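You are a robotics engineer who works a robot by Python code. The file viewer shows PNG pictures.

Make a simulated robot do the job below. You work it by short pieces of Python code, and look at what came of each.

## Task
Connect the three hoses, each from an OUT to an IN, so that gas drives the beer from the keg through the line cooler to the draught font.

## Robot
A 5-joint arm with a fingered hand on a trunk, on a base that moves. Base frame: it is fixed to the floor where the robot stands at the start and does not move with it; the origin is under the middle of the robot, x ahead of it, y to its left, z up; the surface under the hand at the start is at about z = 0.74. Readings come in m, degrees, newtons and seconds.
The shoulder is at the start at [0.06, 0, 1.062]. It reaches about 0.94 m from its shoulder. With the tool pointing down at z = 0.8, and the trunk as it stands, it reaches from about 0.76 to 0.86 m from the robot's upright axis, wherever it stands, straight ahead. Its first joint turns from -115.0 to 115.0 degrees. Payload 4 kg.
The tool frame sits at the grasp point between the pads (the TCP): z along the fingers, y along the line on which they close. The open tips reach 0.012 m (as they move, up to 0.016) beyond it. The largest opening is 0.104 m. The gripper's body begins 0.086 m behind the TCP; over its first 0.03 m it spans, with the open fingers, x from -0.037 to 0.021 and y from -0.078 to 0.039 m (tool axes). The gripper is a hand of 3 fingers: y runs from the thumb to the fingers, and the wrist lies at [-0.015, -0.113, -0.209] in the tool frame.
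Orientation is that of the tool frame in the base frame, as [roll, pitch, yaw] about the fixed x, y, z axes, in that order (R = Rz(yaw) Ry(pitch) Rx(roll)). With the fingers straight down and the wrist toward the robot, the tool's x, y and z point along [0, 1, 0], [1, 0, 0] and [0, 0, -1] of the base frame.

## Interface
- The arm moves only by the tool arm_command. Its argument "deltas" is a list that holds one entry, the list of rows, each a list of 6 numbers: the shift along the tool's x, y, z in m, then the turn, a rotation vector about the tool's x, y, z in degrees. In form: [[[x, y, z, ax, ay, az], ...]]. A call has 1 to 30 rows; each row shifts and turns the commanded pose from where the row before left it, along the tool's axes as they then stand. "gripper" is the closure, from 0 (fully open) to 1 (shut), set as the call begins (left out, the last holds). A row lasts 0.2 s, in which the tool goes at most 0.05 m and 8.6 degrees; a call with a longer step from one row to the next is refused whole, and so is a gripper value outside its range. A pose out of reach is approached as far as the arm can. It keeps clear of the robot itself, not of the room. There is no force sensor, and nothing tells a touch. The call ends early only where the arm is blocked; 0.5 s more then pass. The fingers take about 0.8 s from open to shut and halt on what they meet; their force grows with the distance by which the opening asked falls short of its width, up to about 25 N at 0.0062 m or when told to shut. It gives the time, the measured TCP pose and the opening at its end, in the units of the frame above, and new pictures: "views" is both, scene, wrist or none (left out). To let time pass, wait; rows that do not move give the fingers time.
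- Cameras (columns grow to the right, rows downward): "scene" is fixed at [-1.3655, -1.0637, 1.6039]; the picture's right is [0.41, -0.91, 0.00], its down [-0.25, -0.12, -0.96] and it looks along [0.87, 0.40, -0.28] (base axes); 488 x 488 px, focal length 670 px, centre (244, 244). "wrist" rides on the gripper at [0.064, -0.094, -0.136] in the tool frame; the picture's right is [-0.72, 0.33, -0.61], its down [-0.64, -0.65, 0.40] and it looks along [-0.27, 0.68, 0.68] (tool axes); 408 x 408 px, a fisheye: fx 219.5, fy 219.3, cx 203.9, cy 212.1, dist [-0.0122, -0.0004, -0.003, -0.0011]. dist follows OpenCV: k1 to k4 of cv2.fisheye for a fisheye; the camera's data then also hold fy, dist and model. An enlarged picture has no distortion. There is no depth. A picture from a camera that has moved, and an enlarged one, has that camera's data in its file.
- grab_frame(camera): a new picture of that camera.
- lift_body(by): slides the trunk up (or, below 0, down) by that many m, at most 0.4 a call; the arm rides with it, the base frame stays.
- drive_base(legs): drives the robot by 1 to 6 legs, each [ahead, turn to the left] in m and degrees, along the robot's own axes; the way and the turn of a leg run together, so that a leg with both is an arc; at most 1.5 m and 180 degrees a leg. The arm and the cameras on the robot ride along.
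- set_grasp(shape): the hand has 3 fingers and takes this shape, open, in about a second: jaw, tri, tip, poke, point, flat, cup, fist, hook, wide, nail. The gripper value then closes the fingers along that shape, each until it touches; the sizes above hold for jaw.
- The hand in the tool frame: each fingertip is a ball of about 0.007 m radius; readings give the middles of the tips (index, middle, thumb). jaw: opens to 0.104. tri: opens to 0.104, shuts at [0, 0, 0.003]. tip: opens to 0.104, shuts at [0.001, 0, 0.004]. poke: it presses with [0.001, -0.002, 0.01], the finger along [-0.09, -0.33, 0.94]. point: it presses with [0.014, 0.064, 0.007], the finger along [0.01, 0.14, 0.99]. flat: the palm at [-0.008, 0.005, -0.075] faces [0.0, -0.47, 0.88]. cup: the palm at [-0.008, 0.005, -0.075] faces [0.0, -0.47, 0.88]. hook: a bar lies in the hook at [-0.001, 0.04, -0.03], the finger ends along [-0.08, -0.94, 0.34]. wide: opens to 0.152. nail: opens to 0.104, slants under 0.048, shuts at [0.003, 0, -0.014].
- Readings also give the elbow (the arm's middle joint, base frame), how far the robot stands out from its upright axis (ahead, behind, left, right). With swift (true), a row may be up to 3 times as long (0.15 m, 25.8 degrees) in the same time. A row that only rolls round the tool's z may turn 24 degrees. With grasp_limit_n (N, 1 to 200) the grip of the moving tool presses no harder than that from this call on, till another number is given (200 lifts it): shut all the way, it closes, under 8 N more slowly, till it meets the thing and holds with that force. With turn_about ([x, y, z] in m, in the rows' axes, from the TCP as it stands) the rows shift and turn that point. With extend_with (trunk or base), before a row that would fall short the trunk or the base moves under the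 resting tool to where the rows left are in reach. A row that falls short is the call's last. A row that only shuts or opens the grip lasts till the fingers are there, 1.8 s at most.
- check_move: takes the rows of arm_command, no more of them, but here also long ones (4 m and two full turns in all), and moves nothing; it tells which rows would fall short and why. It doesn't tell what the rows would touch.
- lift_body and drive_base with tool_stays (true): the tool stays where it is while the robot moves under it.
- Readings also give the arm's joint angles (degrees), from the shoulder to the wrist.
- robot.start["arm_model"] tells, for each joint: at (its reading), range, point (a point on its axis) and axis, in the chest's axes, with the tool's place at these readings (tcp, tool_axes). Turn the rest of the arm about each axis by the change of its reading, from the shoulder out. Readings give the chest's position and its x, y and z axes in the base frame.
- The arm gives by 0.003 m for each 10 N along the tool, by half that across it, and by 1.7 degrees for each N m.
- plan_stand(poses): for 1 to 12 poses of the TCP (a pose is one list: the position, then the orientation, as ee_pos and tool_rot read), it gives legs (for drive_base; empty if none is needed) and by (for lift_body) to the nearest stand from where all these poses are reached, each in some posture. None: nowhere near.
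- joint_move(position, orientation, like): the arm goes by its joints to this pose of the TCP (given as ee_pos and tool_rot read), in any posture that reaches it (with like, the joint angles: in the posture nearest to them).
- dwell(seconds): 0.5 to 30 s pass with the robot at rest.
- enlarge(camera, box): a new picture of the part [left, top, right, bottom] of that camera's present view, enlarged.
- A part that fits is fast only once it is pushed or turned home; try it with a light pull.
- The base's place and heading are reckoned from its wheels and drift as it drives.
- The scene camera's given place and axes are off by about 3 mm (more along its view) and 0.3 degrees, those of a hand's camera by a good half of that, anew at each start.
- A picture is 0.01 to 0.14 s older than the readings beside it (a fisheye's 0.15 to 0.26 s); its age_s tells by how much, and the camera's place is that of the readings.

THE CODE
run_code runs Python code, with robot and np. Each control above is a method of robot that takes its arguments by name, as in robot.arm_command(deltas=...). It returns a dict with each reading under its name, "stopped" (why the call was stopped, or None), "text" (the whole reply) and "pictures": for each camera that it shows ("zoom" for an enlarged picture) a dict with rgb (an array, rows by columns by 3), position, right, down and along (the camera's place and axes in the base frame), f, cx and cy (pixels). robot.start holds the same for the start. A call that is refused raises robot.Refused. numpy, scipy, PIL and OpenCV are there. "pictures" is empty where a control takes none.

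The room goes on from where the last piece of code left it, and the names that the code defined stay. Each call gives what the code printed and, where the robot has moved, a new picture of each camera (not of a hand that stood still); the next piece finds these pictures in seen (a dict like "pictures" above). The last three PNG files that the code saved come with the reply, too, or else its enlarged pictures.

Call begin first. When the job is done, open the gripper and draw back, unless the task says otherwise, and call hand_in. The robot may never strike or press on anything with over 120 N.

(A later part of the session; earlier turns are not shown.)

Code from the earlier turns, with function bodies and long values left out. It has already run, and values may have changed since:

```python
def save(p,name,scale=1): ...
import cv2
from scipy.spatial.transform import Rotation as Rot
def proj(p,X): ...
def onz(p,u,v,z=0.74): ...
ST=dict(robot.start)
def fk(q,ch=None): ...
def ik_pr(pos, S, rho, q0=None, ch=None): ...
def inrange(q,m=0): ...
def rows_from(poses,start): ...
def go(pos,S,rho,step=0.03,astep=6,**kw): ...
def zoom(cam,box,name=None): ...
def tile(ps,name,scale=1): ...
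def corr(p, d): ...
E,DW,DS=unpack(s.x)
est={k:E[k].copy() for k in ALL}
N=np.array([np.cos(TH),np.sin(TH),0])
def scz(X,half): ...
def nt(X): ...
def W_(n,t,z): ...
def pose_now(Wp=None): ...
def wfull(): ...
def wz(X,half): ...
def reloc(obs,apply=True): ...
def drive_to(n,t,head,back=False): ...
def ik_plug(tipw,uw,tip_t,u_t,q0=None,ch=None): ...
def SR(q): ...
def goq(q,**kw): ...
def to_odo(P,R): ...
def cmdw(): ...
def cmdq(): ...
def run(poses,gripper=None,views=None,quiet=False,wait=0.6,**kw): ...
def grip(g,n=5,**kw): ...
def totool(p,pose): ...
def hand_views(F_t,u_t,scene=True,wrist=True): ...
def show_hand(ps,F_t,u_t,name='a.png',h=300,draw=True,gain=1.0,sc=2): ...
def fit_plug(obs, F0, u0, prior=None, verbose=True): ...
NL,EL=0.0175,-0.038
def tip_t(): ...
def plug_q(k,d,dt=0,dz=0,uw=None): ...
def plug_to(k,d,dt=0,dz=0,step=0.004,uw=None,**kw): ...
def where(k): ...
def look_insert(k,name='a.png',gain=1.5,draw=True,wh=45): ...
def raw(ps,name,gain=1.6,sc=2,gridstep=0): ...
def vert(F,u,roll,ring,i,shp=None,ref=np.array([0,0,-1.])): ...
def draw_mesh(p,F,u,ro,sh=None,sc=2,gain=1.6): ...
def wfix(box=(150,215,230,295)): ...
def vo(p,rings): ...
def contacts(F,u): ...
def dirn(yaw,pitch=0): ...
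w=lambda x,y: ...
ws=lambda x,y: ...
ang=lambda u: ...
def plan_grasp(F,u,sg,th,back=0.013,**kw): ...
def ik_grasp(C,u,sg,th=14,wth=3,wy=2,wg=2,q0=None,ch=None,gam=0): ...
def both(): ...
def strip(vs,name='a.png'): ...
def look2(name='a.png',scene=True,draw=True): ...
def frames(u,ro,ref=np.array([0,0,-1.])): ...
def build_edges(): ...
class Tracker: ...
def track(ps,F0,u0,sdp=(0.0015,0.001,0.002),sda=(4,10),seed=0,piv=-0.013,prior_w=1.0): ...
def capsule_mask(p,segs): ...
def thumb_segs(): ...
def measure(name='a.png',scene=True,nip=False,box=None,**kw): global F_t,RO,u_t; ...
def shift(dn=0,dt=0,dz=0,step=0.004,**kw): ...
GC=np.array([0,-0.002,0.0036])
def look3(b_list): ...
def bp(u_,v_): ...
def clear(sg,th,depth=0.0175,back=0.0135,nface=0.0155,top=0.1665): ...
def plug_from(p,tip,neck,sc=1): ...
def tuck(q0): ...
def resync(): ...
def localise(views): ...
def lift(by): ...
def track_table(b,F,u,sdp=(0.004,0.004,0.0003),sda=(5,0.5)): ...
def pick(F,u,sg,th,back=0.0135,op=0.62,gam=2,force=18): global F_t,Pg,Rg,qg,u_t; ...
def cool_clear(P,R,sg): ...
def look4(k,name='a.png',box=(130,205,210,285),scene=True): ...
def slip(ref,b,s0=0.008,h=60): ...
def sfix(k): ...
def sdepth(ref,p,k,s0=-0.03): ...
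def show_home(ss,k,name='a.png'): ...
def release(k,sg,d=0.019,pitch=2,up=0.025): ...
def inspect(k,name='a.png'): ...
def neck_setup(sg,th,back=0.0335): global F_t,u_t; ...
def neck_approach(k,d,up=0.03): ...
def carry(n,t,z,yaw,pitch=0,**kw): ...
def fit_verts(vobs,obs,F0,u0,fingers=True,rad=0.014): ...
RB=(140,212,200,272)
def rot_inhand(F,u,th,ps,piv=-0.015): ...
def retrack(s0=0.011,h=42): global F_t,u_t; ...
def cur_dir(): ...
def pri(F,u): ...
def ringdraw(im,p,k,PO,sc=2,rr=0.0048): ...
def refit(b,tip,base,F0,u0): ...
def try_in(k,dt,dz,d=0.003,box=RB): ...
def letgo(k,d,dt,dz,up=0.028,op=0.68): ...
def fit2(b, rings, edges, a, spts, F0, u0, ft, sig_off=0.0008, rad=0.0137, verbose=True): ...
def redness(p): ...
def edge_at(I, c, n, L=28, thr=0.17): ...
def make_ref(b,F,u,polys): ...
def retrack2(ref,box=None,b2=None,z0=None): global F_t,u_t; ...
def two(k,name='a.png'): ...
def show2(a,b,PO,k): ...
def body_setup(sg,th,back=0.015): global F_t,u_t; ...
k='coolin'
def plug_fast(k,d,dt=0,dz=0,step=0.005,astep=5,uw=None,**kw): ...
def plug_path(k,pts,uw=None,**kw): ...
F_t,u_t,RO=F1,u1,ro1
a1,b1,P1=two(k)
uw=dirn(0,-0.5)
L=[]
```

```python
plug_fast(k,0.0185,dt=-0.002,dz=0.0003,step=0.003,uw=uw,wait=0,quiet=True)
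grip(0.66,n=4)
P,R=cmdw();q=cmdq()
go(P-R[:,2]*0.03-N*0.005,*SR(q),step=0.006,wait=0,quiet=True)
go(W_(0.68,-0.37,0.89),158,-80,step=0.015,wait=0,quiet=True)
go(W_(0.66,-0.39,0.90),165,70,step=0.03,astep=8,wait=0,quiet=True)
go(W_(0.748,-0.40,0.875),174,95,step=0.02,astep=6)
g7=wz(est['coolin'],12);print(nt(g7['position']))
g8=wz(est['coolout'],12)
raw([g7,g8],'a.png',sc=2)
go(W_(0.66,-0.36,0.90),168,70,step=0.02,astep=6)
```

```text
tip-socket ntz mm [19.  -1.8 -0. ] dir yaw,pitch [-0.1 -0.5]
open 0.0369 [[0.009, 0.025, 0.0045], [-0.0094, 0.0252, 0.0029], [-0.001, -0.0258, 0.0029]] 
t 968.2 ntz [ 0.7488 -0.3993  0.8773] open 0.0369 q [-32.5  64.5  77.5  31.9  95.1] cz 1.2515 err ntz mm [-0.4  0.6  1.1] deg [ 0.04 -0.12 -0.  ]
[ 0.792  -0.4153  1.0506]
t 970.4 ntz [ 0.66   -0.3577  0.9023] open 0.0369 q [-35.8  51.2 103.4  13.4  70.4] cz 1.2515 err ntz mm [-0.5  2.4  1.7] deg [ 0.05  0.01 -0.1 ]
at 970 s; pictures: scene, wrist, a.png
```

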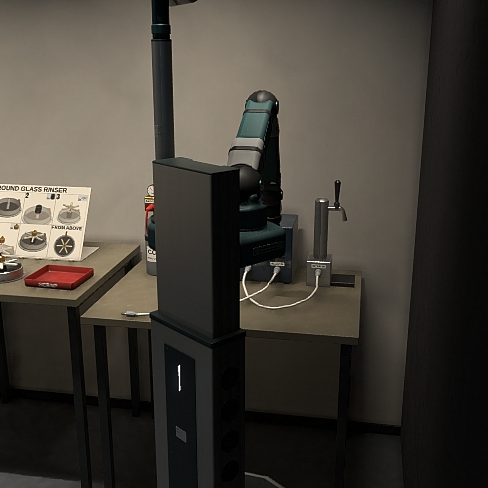

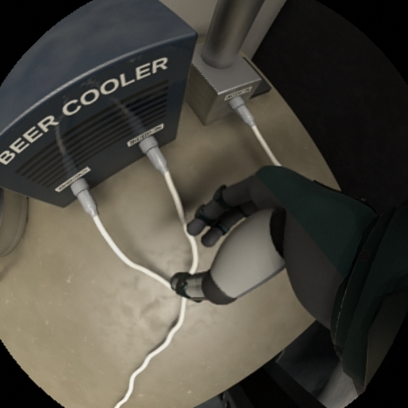

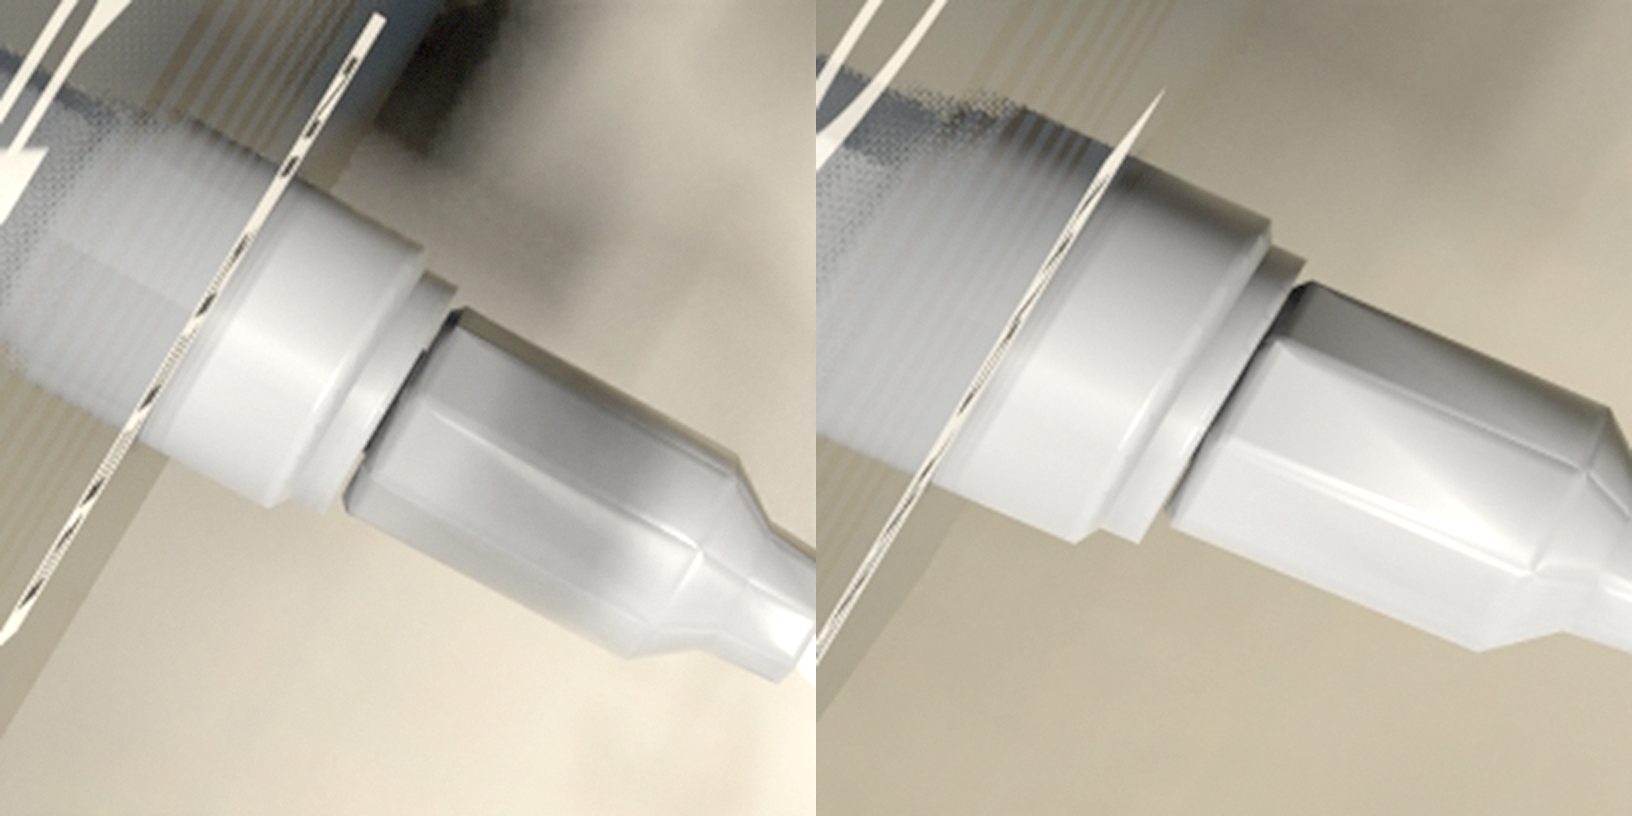

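```python
s=corr(zoom('scene',(105,295,155,335)),DS)
raw([s],'a.png',sc=2)
print(nt(onz(s,244,244,0.7494)))
```

```text
[0.3896 0.0436 0.7494]
at 970 s; pictures: a.png
```

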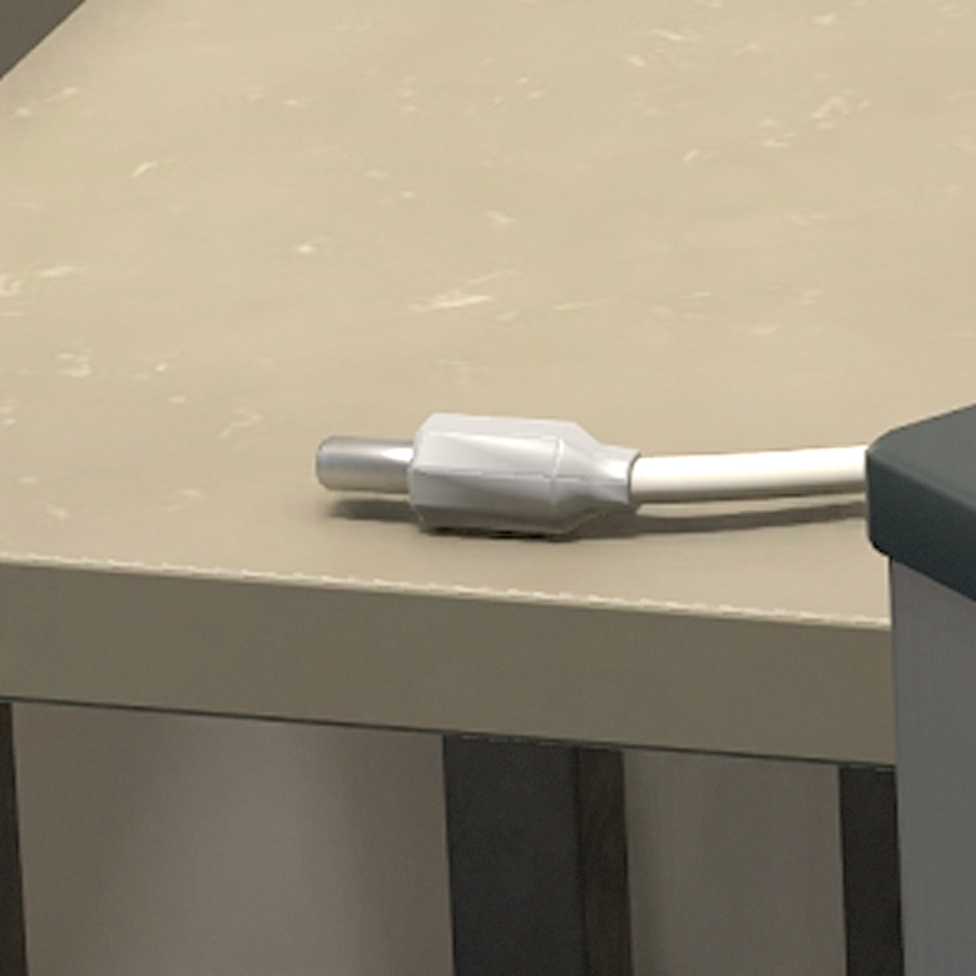

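```python
FL,uL=plug_from(s,(320,464),(634,477),2)
tuck(-62)
drive_to(0.10,-0.065,-34)
lift(0.03)
obs=localise([((0.62,0.0,1.06),125,40,['kegout']),((0.66,-0.12,1.06),130,20,['kegout']),((0.64,-0.25,1.04),135,0,['kegout'])])
reloc(obs)
```

```text
F [0.3958 0.0584 0.7494] dir 94.8 len 54.9
t 977.6 ntz [ 0.5317 -0.1814  1.2767] open 0.0368 q [-62.2  -7.9 121.9  28.    0.1] cz 1.2515 err ntz mm [-0.8  1.1  0.8] deg [ 0.03 -0.03  0.11]
[[0, 124.19333909212787], [0.28246199459085236, 0], [0, -121.05674030195904]]
t 989.4 pos [0.4687, 0.2306, 1.2767] rot [179.0, -0.2, 130.7] open 0.0368 q [-62.2  -7.9 122.   27.9   0.1] chest [0.0853, -0.0509, 1.2534] base [0.0842, -0.0526, -21.4] 
base [  0.084  -0.074 -32.763]
lift [0.0862, -0.0519, 1.2804] None
t 991.6 pos [0.4697, 0.2307, 1.3045] rot [179.0, 0.1, 130.8] open 0.0368 q [-62.   -7.9 122.   27.9  -0.1] chest [0.0862, -0.052, 1.2805] base [0.0842, -0.0526, -21.3] 
  err [ 0.0006  0.0066 -0.1811] [-0.0245 -0.1119 -0.0375]
reloc dx,dy mm [0. 0.] deg 0.0 res []
base [  0.085  -0.075 -32.701]
at 1001 s; pictures: scene, wrist, a.png
```

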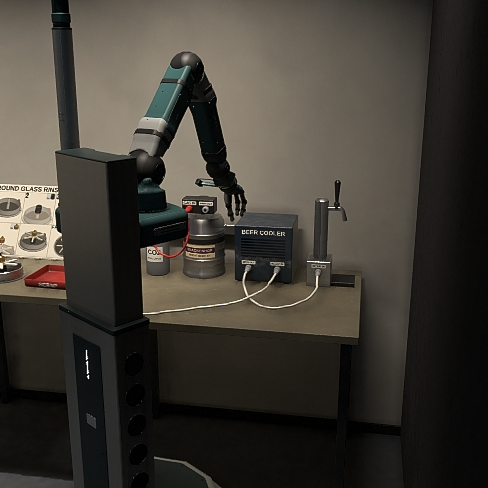

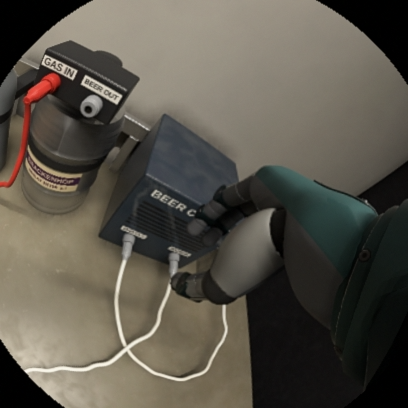

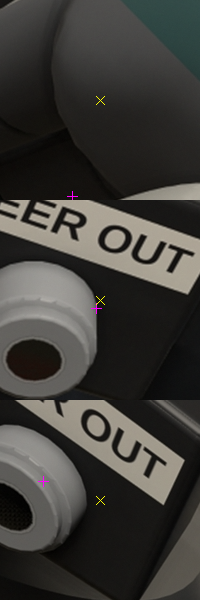

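```python
Wp=wfull()
for kk in ('gasin','coolout','coolin','font','gasout'): est[kk+'_n']=est[kk]-N*0.0385
ob=[dict(k='kegout',p=Wp,uv=(89,108)),dict(k='gasin_n',p=Wp,uv=(27,97)),dict(k='coolout_n',p=Wp,uv=(126,257)),dict(k='coolin_n',p=Wp,uv=(174,274))]
print([np.round(proj(Wp,est[o['k']])) for o in ob])
reloc(ob)
obs=localise([((0.64,-0.25,1.04),135,0,['kegout']),((0.66,-0.14,1.06),130,20,['kegout']),((0.62,-0.06,1.03),125,20,['kegout'])])
reloc(obs)
```

```text
[array([105., 106.]), array([47., 94.]), array([132., 253.]), array([178., 271.])]
reloc dx,dy mm [18.0757 18.4719] deg -2.223647161046196 res [('kegout', 1.2), ('gasin_n', 2.3), ('coolout_n', 1.3), ('coolin_n', 1.4)]
base [  0.106  -0.061 -34.925]
reloc dx,dy mm [4.903  1.4281] deg 0.05845903545474706 res [('kegout', 0.0)]
base [  0.112  -0.061 -34.866]
at 1008 s; pictures: scene, wrist, a.png
```

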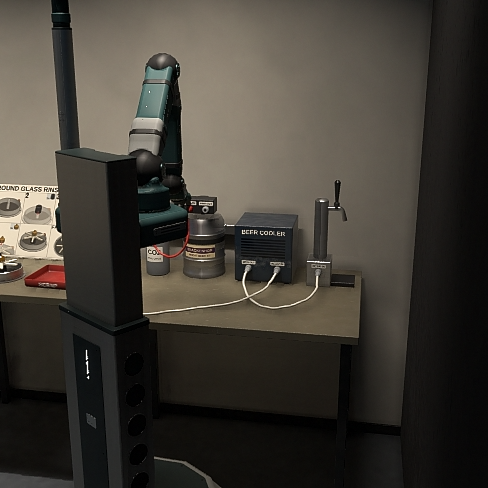

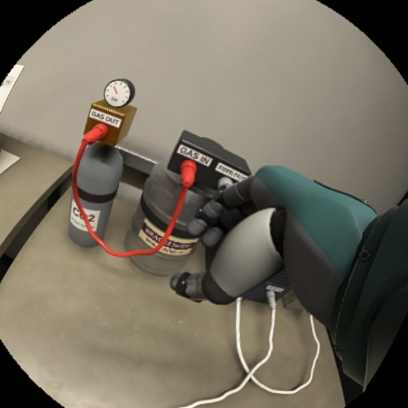

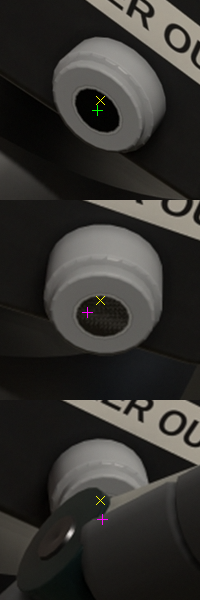

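```python
views=[];ims=[]
def snap(kk):
    p=wz(est[kk],22);im=np.clip(255*np.clip(p['rgb']/np.percentile(p['rgb'],99.5),0,1)**(1/1.6),0,255).astype(np.uint8).copy()
    c=proj(p,est[kk]);cv2.drawMarker(im,(int(c[0]),int(c[1])),(255,255,0),cv2.MARKER_TILTED_CROSS,8,1);views.append((kk,p));ims.append(im);print(kk,np.round(c))
snap('gasout_n');snap('gasin_n')
go(W_(0.66,-0.15,1.05),133,15,quiet=True);snap('kegout')
go(W_(0.64,-0.33,0.93),135,10,quiet=True);snap('coolout_n');snap('coolin_n')
go(W_(0.66,-0.24,1.03),135,5,quiet=True);snap('kegout')
save({'rgb':np.vstack([np.hstack(ims[:3]),np.hstack(ims[3:])])},'a.png')
```

```text
gasout_n [226. 222.]
gasin_n [209. 206.]
kegout [213. 209.]
coolout_n [222. 201.]
coolin_n [209. 199.]
kegout [229. 229.]
at 1014 s; pictures: scene, wrist, a.png
```

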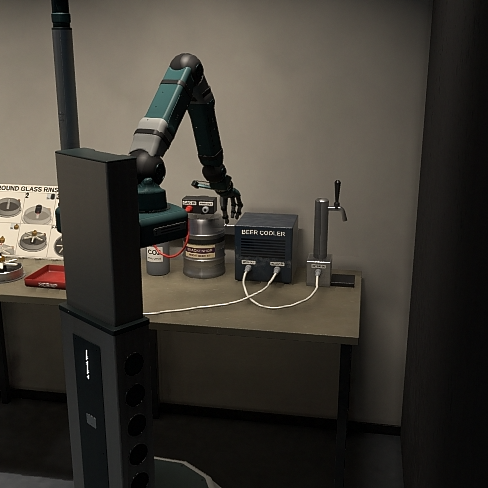

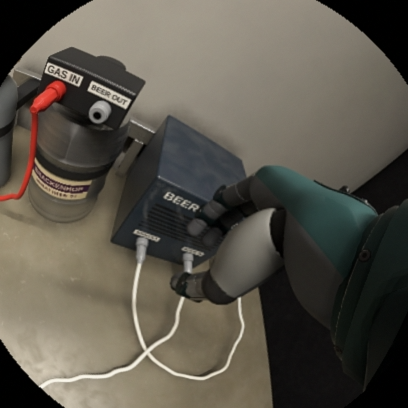

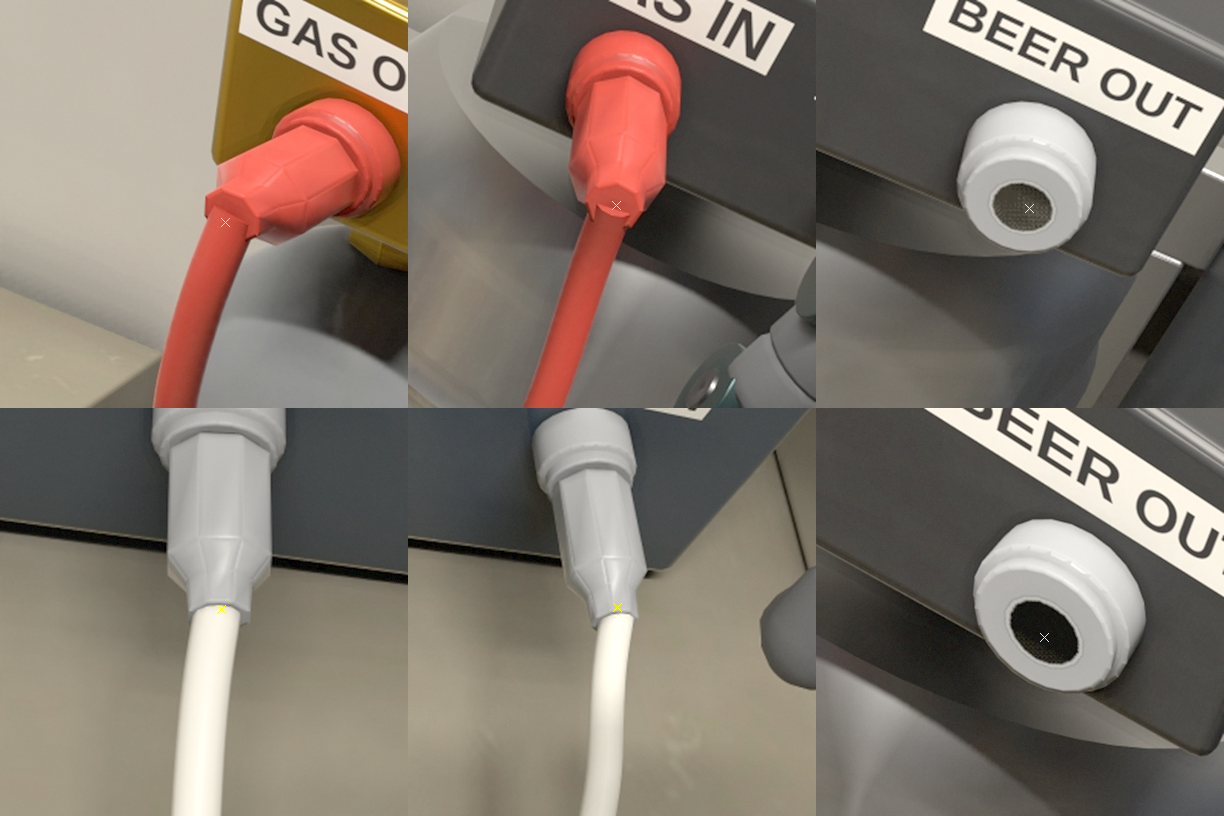

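```python
pts=[(233,214),(207,206),(207,207),(219,214),(206,217),(228,224)]
reloc([dict(k=kk,p=p,uv=uv) for (kk,p),uv in zip(views,pts)])
for th in (12,8,4): qg=plan_grasp(FL,uL,1,th,back=0.015,wth=0.3,wy=8,wg=0.5,gam=2)
for th in (15,10,0,-10,-20):
    t_=np.radians(th);ut=np.array([np.cos(t_),0,np.sin(t_)]);Ft=GC+ut*0.015
    q,e=ik_plug(est['kegout']+N*0.02,N,Ft+NL*ut,ut);P,R=fk(q);print(th,np.round(q,1),round(e,3),'cam',nt(P+R@[0.064,-0.094,-0.136]))
qg=plan_grasp(FL,uL,1,10,back=0.015,wth=0.3,wy=8,wg=0.5,gam=2);Pg,Rg=fk(qg)
qh=ik_pr(Pg+[0,0,0.055],*SR(qg))[0];print(qh,inrange(qh,0.5))
```

```text
reloc dx,dy mm [  1.8997 -12.017 ] deg 1.0033047085713804 res [('gasout_n', 0.5), ('gasin_n', 1.1), ('kegout', 0.9), ('coolout_n', 0.5), ('coolin_n', 0.7), ('kegout', 0.7)]
base [  0.111  -0.073 -33.863]
[-60.751   88.5542 129.7526 -78.7943  18.2787] {'yawmis': 7.5, 'gamma': 2.0, 'theta': 12.0, 'ok': 1.0, 'e': 0.0} TCP [0.3991 0.0431 0.7527] ball z [0.751, 0.7473, 0.7492]
[-61.5206  87.5002 129.8404 -76.9419  11.9136] {'yawmis': 13.3, 'gamma': 2.0, 'theta': 8.0, 'ok': 1.0, 'e': 0.0} TCP [0.399  0.0436 0.7521] ball z [0.7497, 0.7473, 0.7486]
[-62.3764  86.7855 129.846  -75.7109   5.3301] {'yawmis': 19.4, 'gamma': 2.0, 'theta': 4.0, 'ok': 1.0, 'e': 0.0} TCP [0.3989 0.044  0.7515] ball z [0.7484, 0.7473, 0.748]
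15 [-29.2  48.1  88.3  31.7  94.4] 0.0 cam [ 0.803  -0.136   1.1967]
10 [-29.2  50.1  83.4  38.5  91.3] 0.0 cam [ 0.8161 -0.1336  1.1945]
0 [-29.   55.2  72.3  52.5  85.1] 0.0 cam [ 0.8413 -0.129   1.1872]
-10 [-28.9  62.3  58.5  67.2  78.9] 0.0 cam [ 0.8646 -0.124   1.1766]
-20 [-28.9  72.7  39.1  84.2  72.4] 0.0 cam [ 0.8852 -0.1186  1.1632]
[-61.1242  87.9864 129.8089 -77.7957  15.1286] {'yawmis': 10.4, 'gamma': 2.0, 'theta': 10.0, 'ok': 1.0, 'e': 0.0} TCP [0.3991 0.0433 0.7524] ball z [0.7504, 0.7473, 0.7489]
[-61.1224  78.7079 139.0203 -77.7286  15.1286] True
at 1014 s; pictures: none, as the robot has not moved
```

```python
go(W_(0.55,-0.05,0.92),145,10,step=0.03,wait=0,quiet=True)
go(W_(0.45,0.04,0.83),141,15,step=0.02,wait=0,quiet=True)
goq(qh,gripper=0.45,step=0.015)
b=wz(FL-uL*0.01,40)
tile([draw_mesh(b,FL,uL,0.39)],'a.png')
```

```text
t 1019.4 ntz [0.4721 0.0208 0.8506] open 0.056 q [-51.8  64.4 139.1 -61.7  13.8] cz 1.2805 err ntz mm [ 73.7 -23.6  42.9] deg [-1.48  1.33 -8.31]
at 1019 s; pictures: scene, wrist, a.png
```

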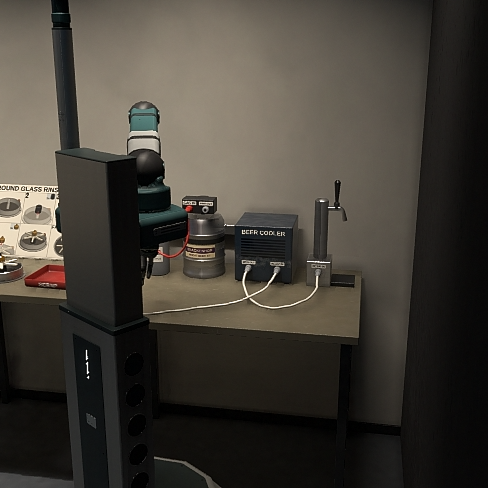

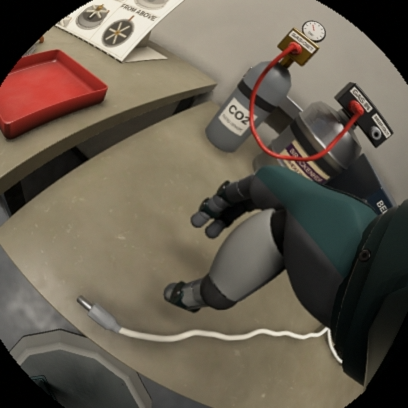

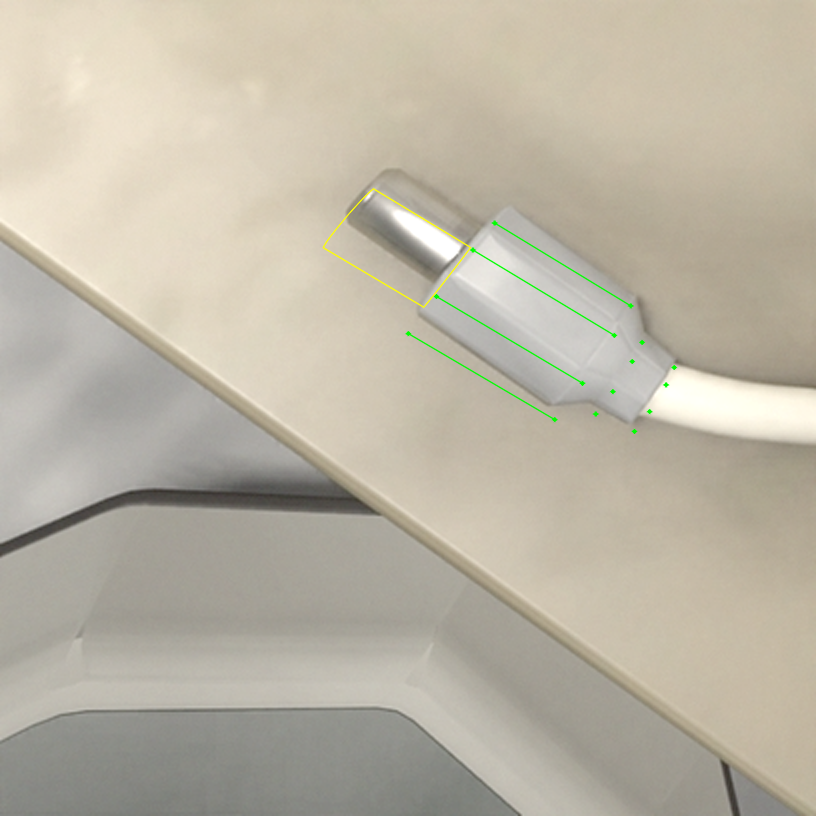

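```python
print(ST['text'][:600]);resync()
F2,u2=plug_from(b,(367,190),(655,392),2)
FL,uL,ro=track_table(b,F2,u2)
r=robot.check_move(deltas=[rows_from([fk(qh),fk(qg)],cmdw())]);print(r['text'])
def odo_pose(q):
    Po,Ro=to_odo(*fk(q));return [float(v) for v in Po]+[float(v) for v in Rot.from_matrix(Ro).as_euler('xyz',degrees=True)]
r=robot.plan_stand(poses=[odo_pose(qh),odo_pose(qg)]);print(r['text'])
```

```text
t: 1019.4
ee_pos: [0.4184, 0.1187, 0.8506]
tool_rot: [179.5, -8.4, 109.6]
opening: 0.056
shape: tri
fingertips: [[0.009, 0.0352, 0.0042], [-0.0097, 0.036, 0.0038], [0.0, -0.0366, 0.0033]]
joint angles: [-51.8, 64.4, 0.0, 139.1, 0.0, -61.7, 13.8]
elbow: [0.4204, 0.0917, 1.3948]
trunk travel left (down, up): [-0.795, 0.195]
robot x, y, heading: [0.0842, -0.0526, -21.3]
stands out: [0.336, 0.286, 0.334, 0.326]
chest position: [0.0862, -0.0519, 1.2805]
chest axes: [[0.9322, -0.362, 0.0], [0.362, 0.9322, -0.0002], [0.0001, 0.0002, 1.0]]
t 1019.8 pos [0.4188, 0.1181, 0.8505] rot [179.5, -8.3, 109.6] open 0.056 q [-51.7  64.4 139.1 -61.7  13.7] chest [0.0862, -0.0519, 1.2805] base [0.0842, -0.0526, -21.3] 
  err [ 0.0444 -0.0135  0.707 ] [-0.0654 -0.0681 -0.0454]
F [0.3989 0.0592 0.7494] dir 91.6 len 56.1
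track score 91.1 F [0.3739 0.1514 0.7493] u [-0.2542  0.9672  0.0013] roll 18.7 tip [0.3694 0.1683 0.7493]
[0.399  0.0592 0.7493] 91.1
would fall short: row 1, 2 (row 1: the arm would meet the robot's body; short by 0.087 m and 8.0 degrees; the last pose is in reach with the trunk moved by 0.05 m; with extend_with the robot looks for a place from which the rows are in reach)
fingertips at the last pose, as now bent (base frame): [[0.369, 0.15, 0.751], [0.378, 0.134, 0.748], [0.309, 0.108, 0.748]]
legs: []
by: 0.1
at 1020 s; pictures: scene, wrist
```

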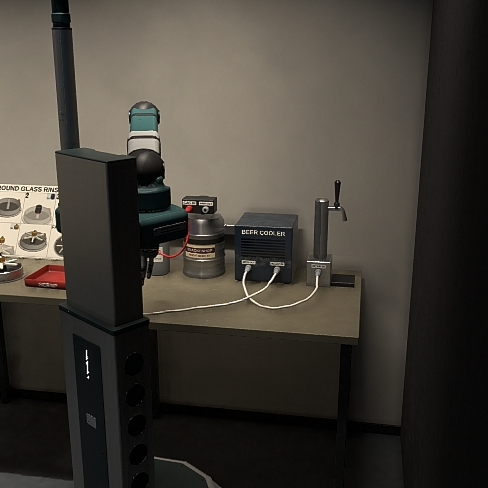

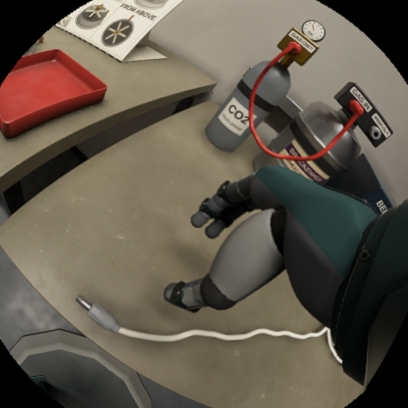

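```python
lift(0.1)
qg=plan_grasp(FL,uL,1,11,back=0.015,wth=0.3,wy=8,wg=0.5,gam=2);Pg,Rg=fk(qg)
qh=ik_pr(Pg+[0,0,0.04],*SR(qg))[0];print(qh,inrange(qh,0.5))
qa=ik_pr(W_(0.47,0.03,0.81),*SR(qg))[0]
r=robot.check_move(deltas=[rows_from([fk(qa),fk(qh),fk(qg)],cmdw())]);print(r['text'])
for th in (15,10,0,-10,-20):
    t_=np.radians(th);ut=np.array([np.cos(t_),0,np.sin(t_)]);Ft=GC+ut*0.015
    q,e=ik_plug(est['kegout']+N*0.02,N,Ft+NL*ut,ut);P,R=fk(q);print(th,np.round(q,1),round(e,3))
```

```text
lift [0.0857, -0.0511, 1.382] None
t 1023.2 pos [0.4202, 0.1178, 0.9494] rot [179.5, -8.3, 109.6] open 0.056 q [-51.7  64.5 138.9 -61.6  13.7] chest [0.0856, -0.0512, 1.382] base [0.0842, -0.0526, -21.3] 
  err [-0.2529 -0.2052 -0.593 ] [-0.0094 -0.0491 -0.0076]
[-60.7169 103.569  110.4662 -74.2313  16.533 ] {'yawmis': 12.6, 'gamma': 2.0, 'theta': 11.0, 'ok': 1.0, 'e': 0.0} TCP [0.4013 0.044  0.7526] ball z [0.7507, 0.7473, 0.7491]
[-60.7158  97.5591 118.3821 -76.1373  16.533 ] True
every row is in reach
fingertips at the last pose, as now bent (base frame): [[0.371, 0.15, 0.752], [0.38, 0.135, 0.748], [0.311, 0.11, 0.748]]
15 [-29.2  60.6  84.1  23.4  94.4] 0.0
10 [-29.1  62.2  79.3  30.5  91.2] 0.0
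0 [-28.9  66.9  68.   45.2  85.1] 0.0
-10 [-28.8  74.   53.1  61.   78.9] 0.0
-20 [-28.8  86.9  27.8  81.2  72.4] 0.0
at 1024 s; pictures: scene, wrist
```

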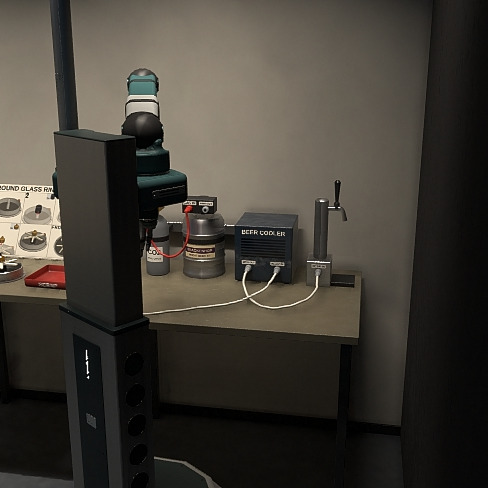

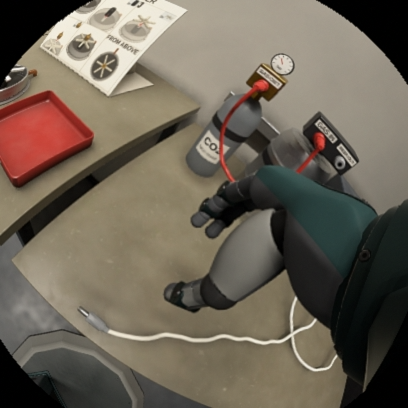

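```python
goq(qa,step=0.025,wait=0,quiet=True)
goq(qh,gripper=0.45,step=0.015)
b=wz(FL-uL*0.01,45)
FL,uL,ro=track_table(b,FL,uL)
tile([draw_mesh(b,FL,uL,ro)],'a.png')
```

```text
t 1027.4 ntz [0.4031 0.0448 0.7948] open 0.0562 q [-60.7  96.9 118.6 -75.6  16.5] cz 1.382 err ntz mm [1.8 1.2 1.8] deg [-0.09  0.14  0.02]
track score 71.5 F [0.3733 0.1517 0.7492] u [-0.2601  0.9656 -0.0016] roll 19.4 tip [0.3688 0.1685 0.7491]
[0.3985 0.0596 0.7492] 91.5
at 1027 s; pictures: scene, wrist, a.png
```

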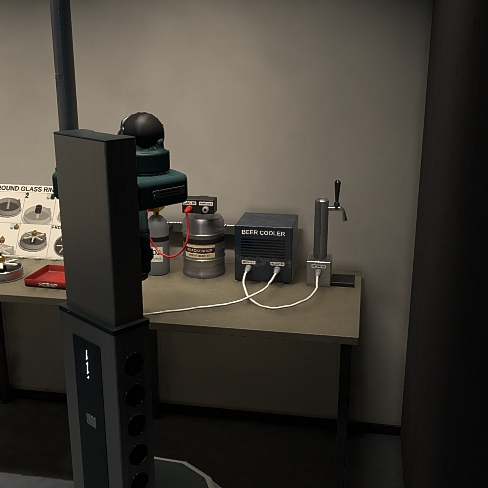

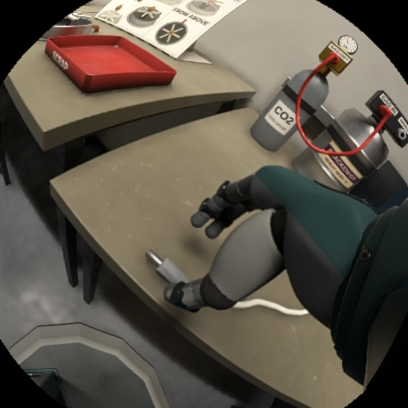

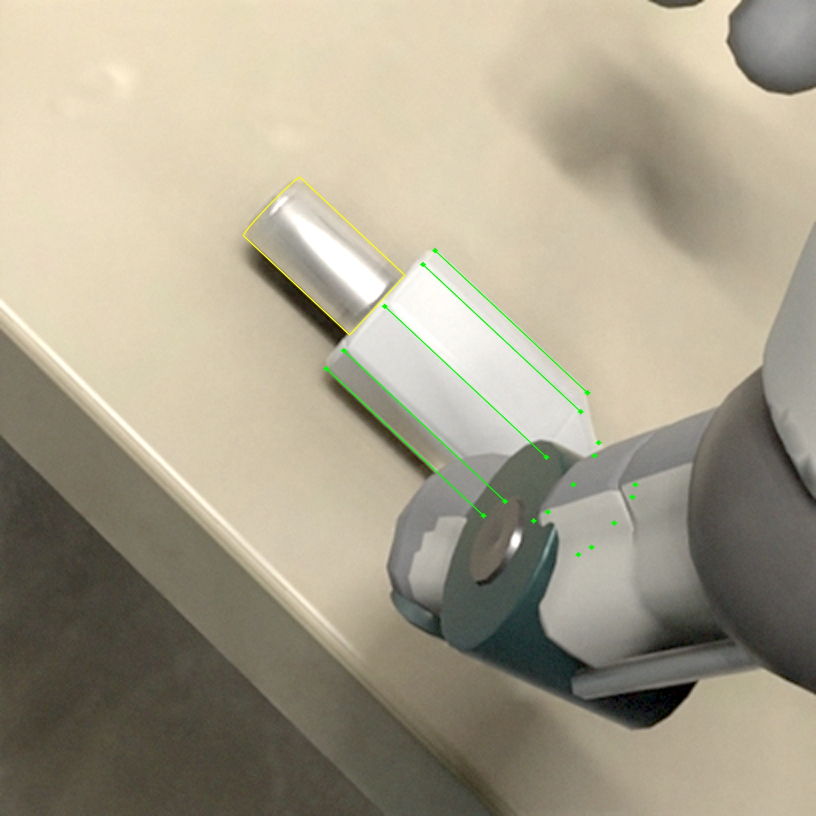

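```python
v=pick(FL,uL,1,11,back=0.015,op=0.62)
b=wfix(RB);tile([draw_mesh(b,F_t,u_t,ro)],'c.png');print(pose_now()[0][2]-Pg[2])
```

```text
[-60.7833 103.5959 110.4834 -74.2566  16.9886] {'yawmis': 11.9, 'gamma': 1.9, 'theta': 11.3, 'ok': 1.0, 'e': 0.0} TCP [0.4009 0.0444 0.7526] ball z [0.7507, 0.7473, 0.7492]
t 1028.8 pos [0.3444, 0.1261, 0.7805] rot [178.2, -10.8, 116.5] open 0.0394 q [-60.8  99.3 116.2 -75.6  16.8] chest [0.0856, -0.0511, 1.382] base [0.0842, -0.0526, -21.3] 
  err [0.5152 0.3235 0.0772] [-0.1383 -0.0785  0.1776]
t 1030.8 ntz [0.4015 0.0445 0.7594] open 0.0391 q [-60.8 102.6 111.8 -74.5  16.8] cz 1.382 err ntz mm [-0.2  0.5  1.2] deg [-0.15  0.02  0.12]
t 1032.1 ntz [0.4012 0.0438 0.7539] open 0.0391 q [-60.7 103.3 110.8 -74.3  16.8] cz 1.382 err ntz mm [ 0.  -0.1  1.3] deg [-0.13 -0.04  0.18]
open 0.0147 [[0.0091, 0.0127, 0.0041], [-0.0095, 0.0117, 0.0031], [0.0002, -0.0165, 0.0032]] 
open 0.0151 [[0.0089, 0.0122, 0.0031], [-0.0074, 0.0111, 0.003], [-0.0001, -0.0166, 0.0022]] 
t 1038.4 ntz [0.4011 0.0445 0.7708] open 0.0152 q [-60.7 100.6 114.4 -75.1  16.8] cz 1.382 err ntz mm [ 0.4  0.1 -1.3] deg [-0.17  0.07  0.09]
[[0.0089, 0.0122, 0.0031], [-0.0082, 0.0109, 0.0038], [-0.0001, -0.0166, 0.0022]]
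0.018704720623762827
at 1038 s; pictures: scene, wrist, a.png, c.png
```

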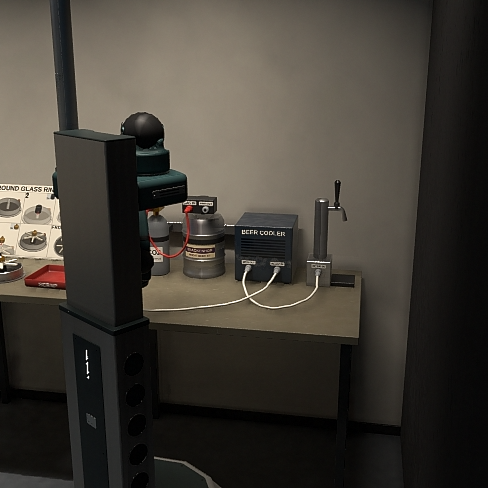

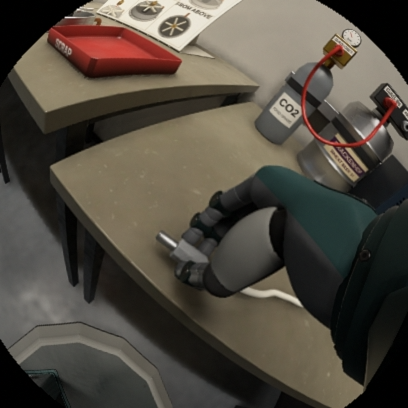

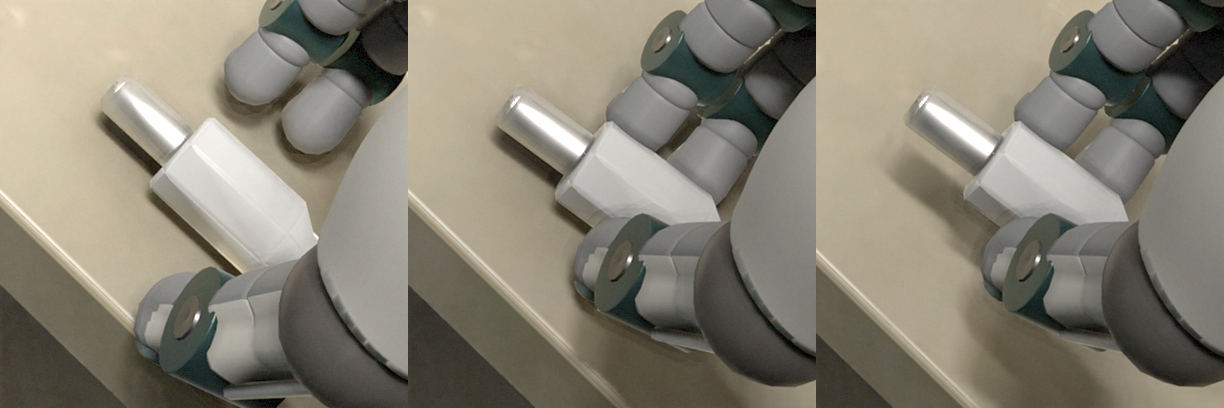

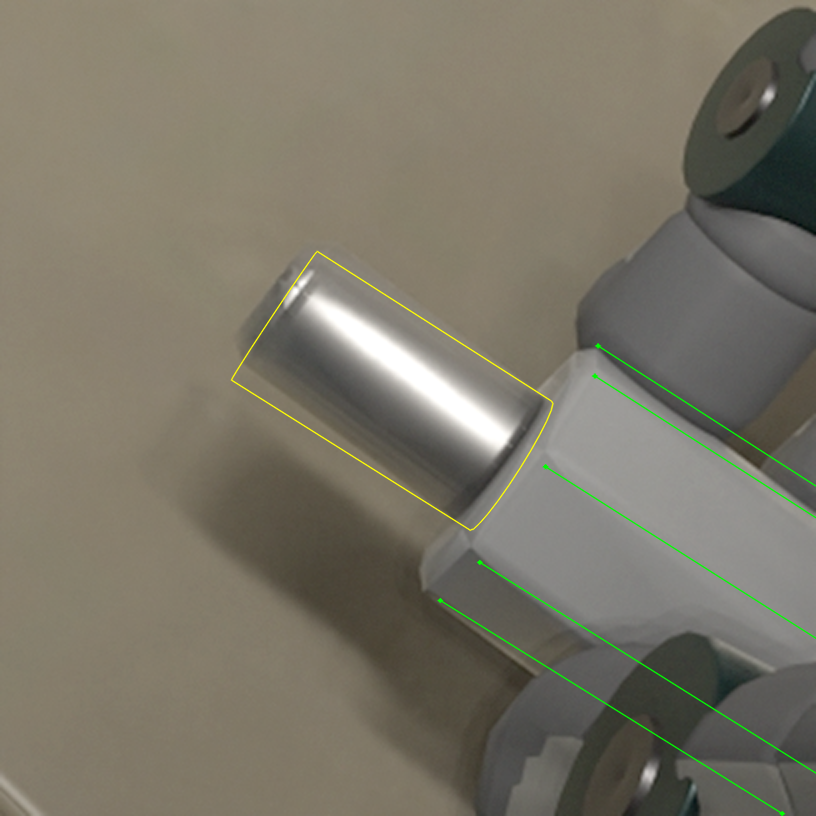

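```python
ft=np.array([[0.009, 0.0123, 0.0035], [-0.0084, 0.0112, 0.0035], [0.0, -0.0166, 0.0026]])
Pq=Pg.copy();Pq[2]=0.7537
F_t,u_t=fit_plug([(b,w(270,294),NL,.0002),(b,w(498,458),0,.0003)],F_t,u_t,pri);contacts(F_t,u_t)
F00,u00=F_t.copy(),u_t.copy();RO=ro;k='kegout'
print(cur_dir())
go(W_(0.48,0.02,0.79),*SR(qg),step=0.015,wait=0,quiet=True)
for wp in [(0.58,-0.02,0.87,65),(0.68,-0.10,0.99,25)]:
    q1,e=ik_plug(W_(*wp[:3]),dirn(wp[3],0),tip_t(),u_t,cmdq());print(np.round(q1,1),e,SR(q1))
carry(0.58,-0.02,0.87,65,step=0.02,astep=7)
b=wfix(RB);tile([draw_mesh(b,F_t,u_t,ro)],'c.png');print(ST['fingertips'])
```

```text
F [ 0.0155 -0.0015  0.0074] u [0.9797 0.0634 0.1904] res mm [0.  0.1] sd [0.2 0.4 0.8 1.1 1.8]
index s -6.4 radial 14.5 [-0.3 14.1 -3.1]
middle s -23.1 radial 14.0 [-1.1 13.9  0.8]
thumb s -17.2 radial 14.2 [  1.3 -14.   -1.9]
[-0.3965  0.918  -0.0001]
[-37.   71.4 113.9 -29.2  29.8] 1.8472293199566247e-13 (np.float64(156.22296659986728), np.float64(29.834810404468996))
[-27.9  54.4 108.    4.8  62.1] 4.485639194111158e-12 (np.float64(167.1779072801653), np.float64(62.14120268616275))
t 1042.7 ntz [ 0.5683 -0.0518  0.8742] open 0.0139 q [-37.   71.4 113.9 -29.1  29.8] cz 1.382 err ntz mm [-0.1  0.2  0.4] deg [-0.05  0.02  0.01]
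[[0.0086, 0.0116, 0.0028], [-0.0089, 0.01, 0.0028], [0.0001, -0.0167, 0.0021]]
at 1043 s; pictures: scene, wrist, c.png
```

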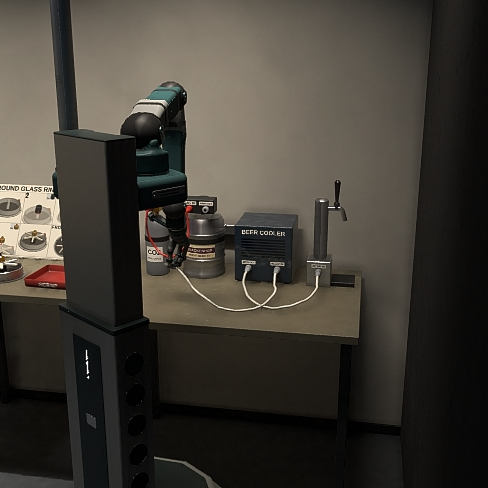

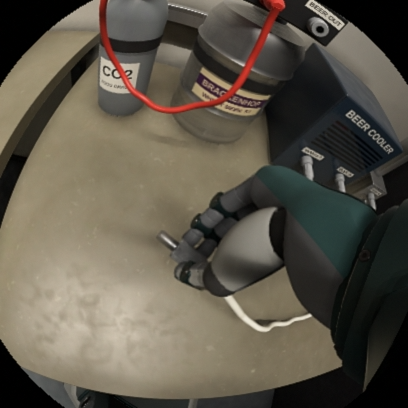

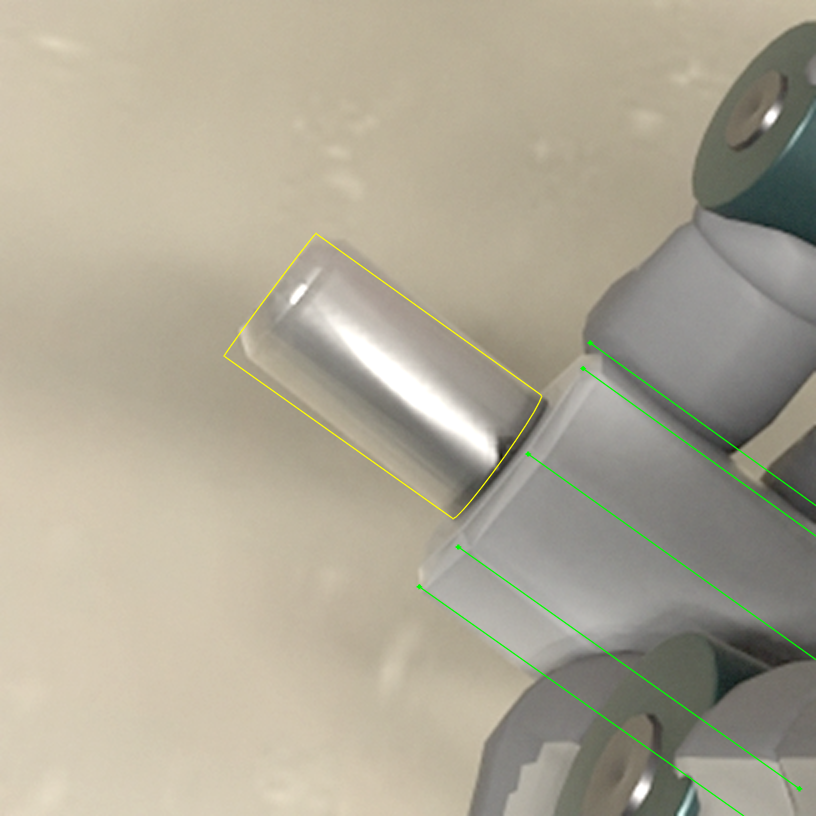

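```python
carry(0.69,-0.10,0.99,22,step=0.025,astep=8,wait=0,quiet=True)
goq(plug_q(k,-0.018),step=0.025,astep=8);where(k)
def two_p(k):
    b=wfix(RB);PO=pose_now();a=totool(scz(est[k]-N*0.03,5),PO);return a,b,PO
def showp(a,b,PO,k,name='a.png'):
    tile([ringdraw(draw_mesh(b,F_t,u_t,RO),b,k,PO,rr=0.0108),ringdraw(draw_mesh(a,F_t,u_t,RO),a,k,PO)],name)
a,b,PO=two_p(k);showp(a,b,PO,k);print(ST['fingertips'])
```

```text
t 1046.6 ntz [ 0.7378 -0.1217  1.0225] open 0.0122 q [-28.7  56.7  92.3  20.   88.4] cz 1.382 err ntz mm [0.4 0.7 0.5] deg [0.03 0.03 0.08]
  tip-socket ntz mm [-17.7   0.8   0.5] dir yaw,pitch [ 0.1 -0. ]
[[0.0083, 0.0131, 0.0044], [-0.008, 0.0113, 0.0032], [0.0015, -0.0169, 0.0031]]
at 1047 s; pictures: scene, wrist, a.png
```

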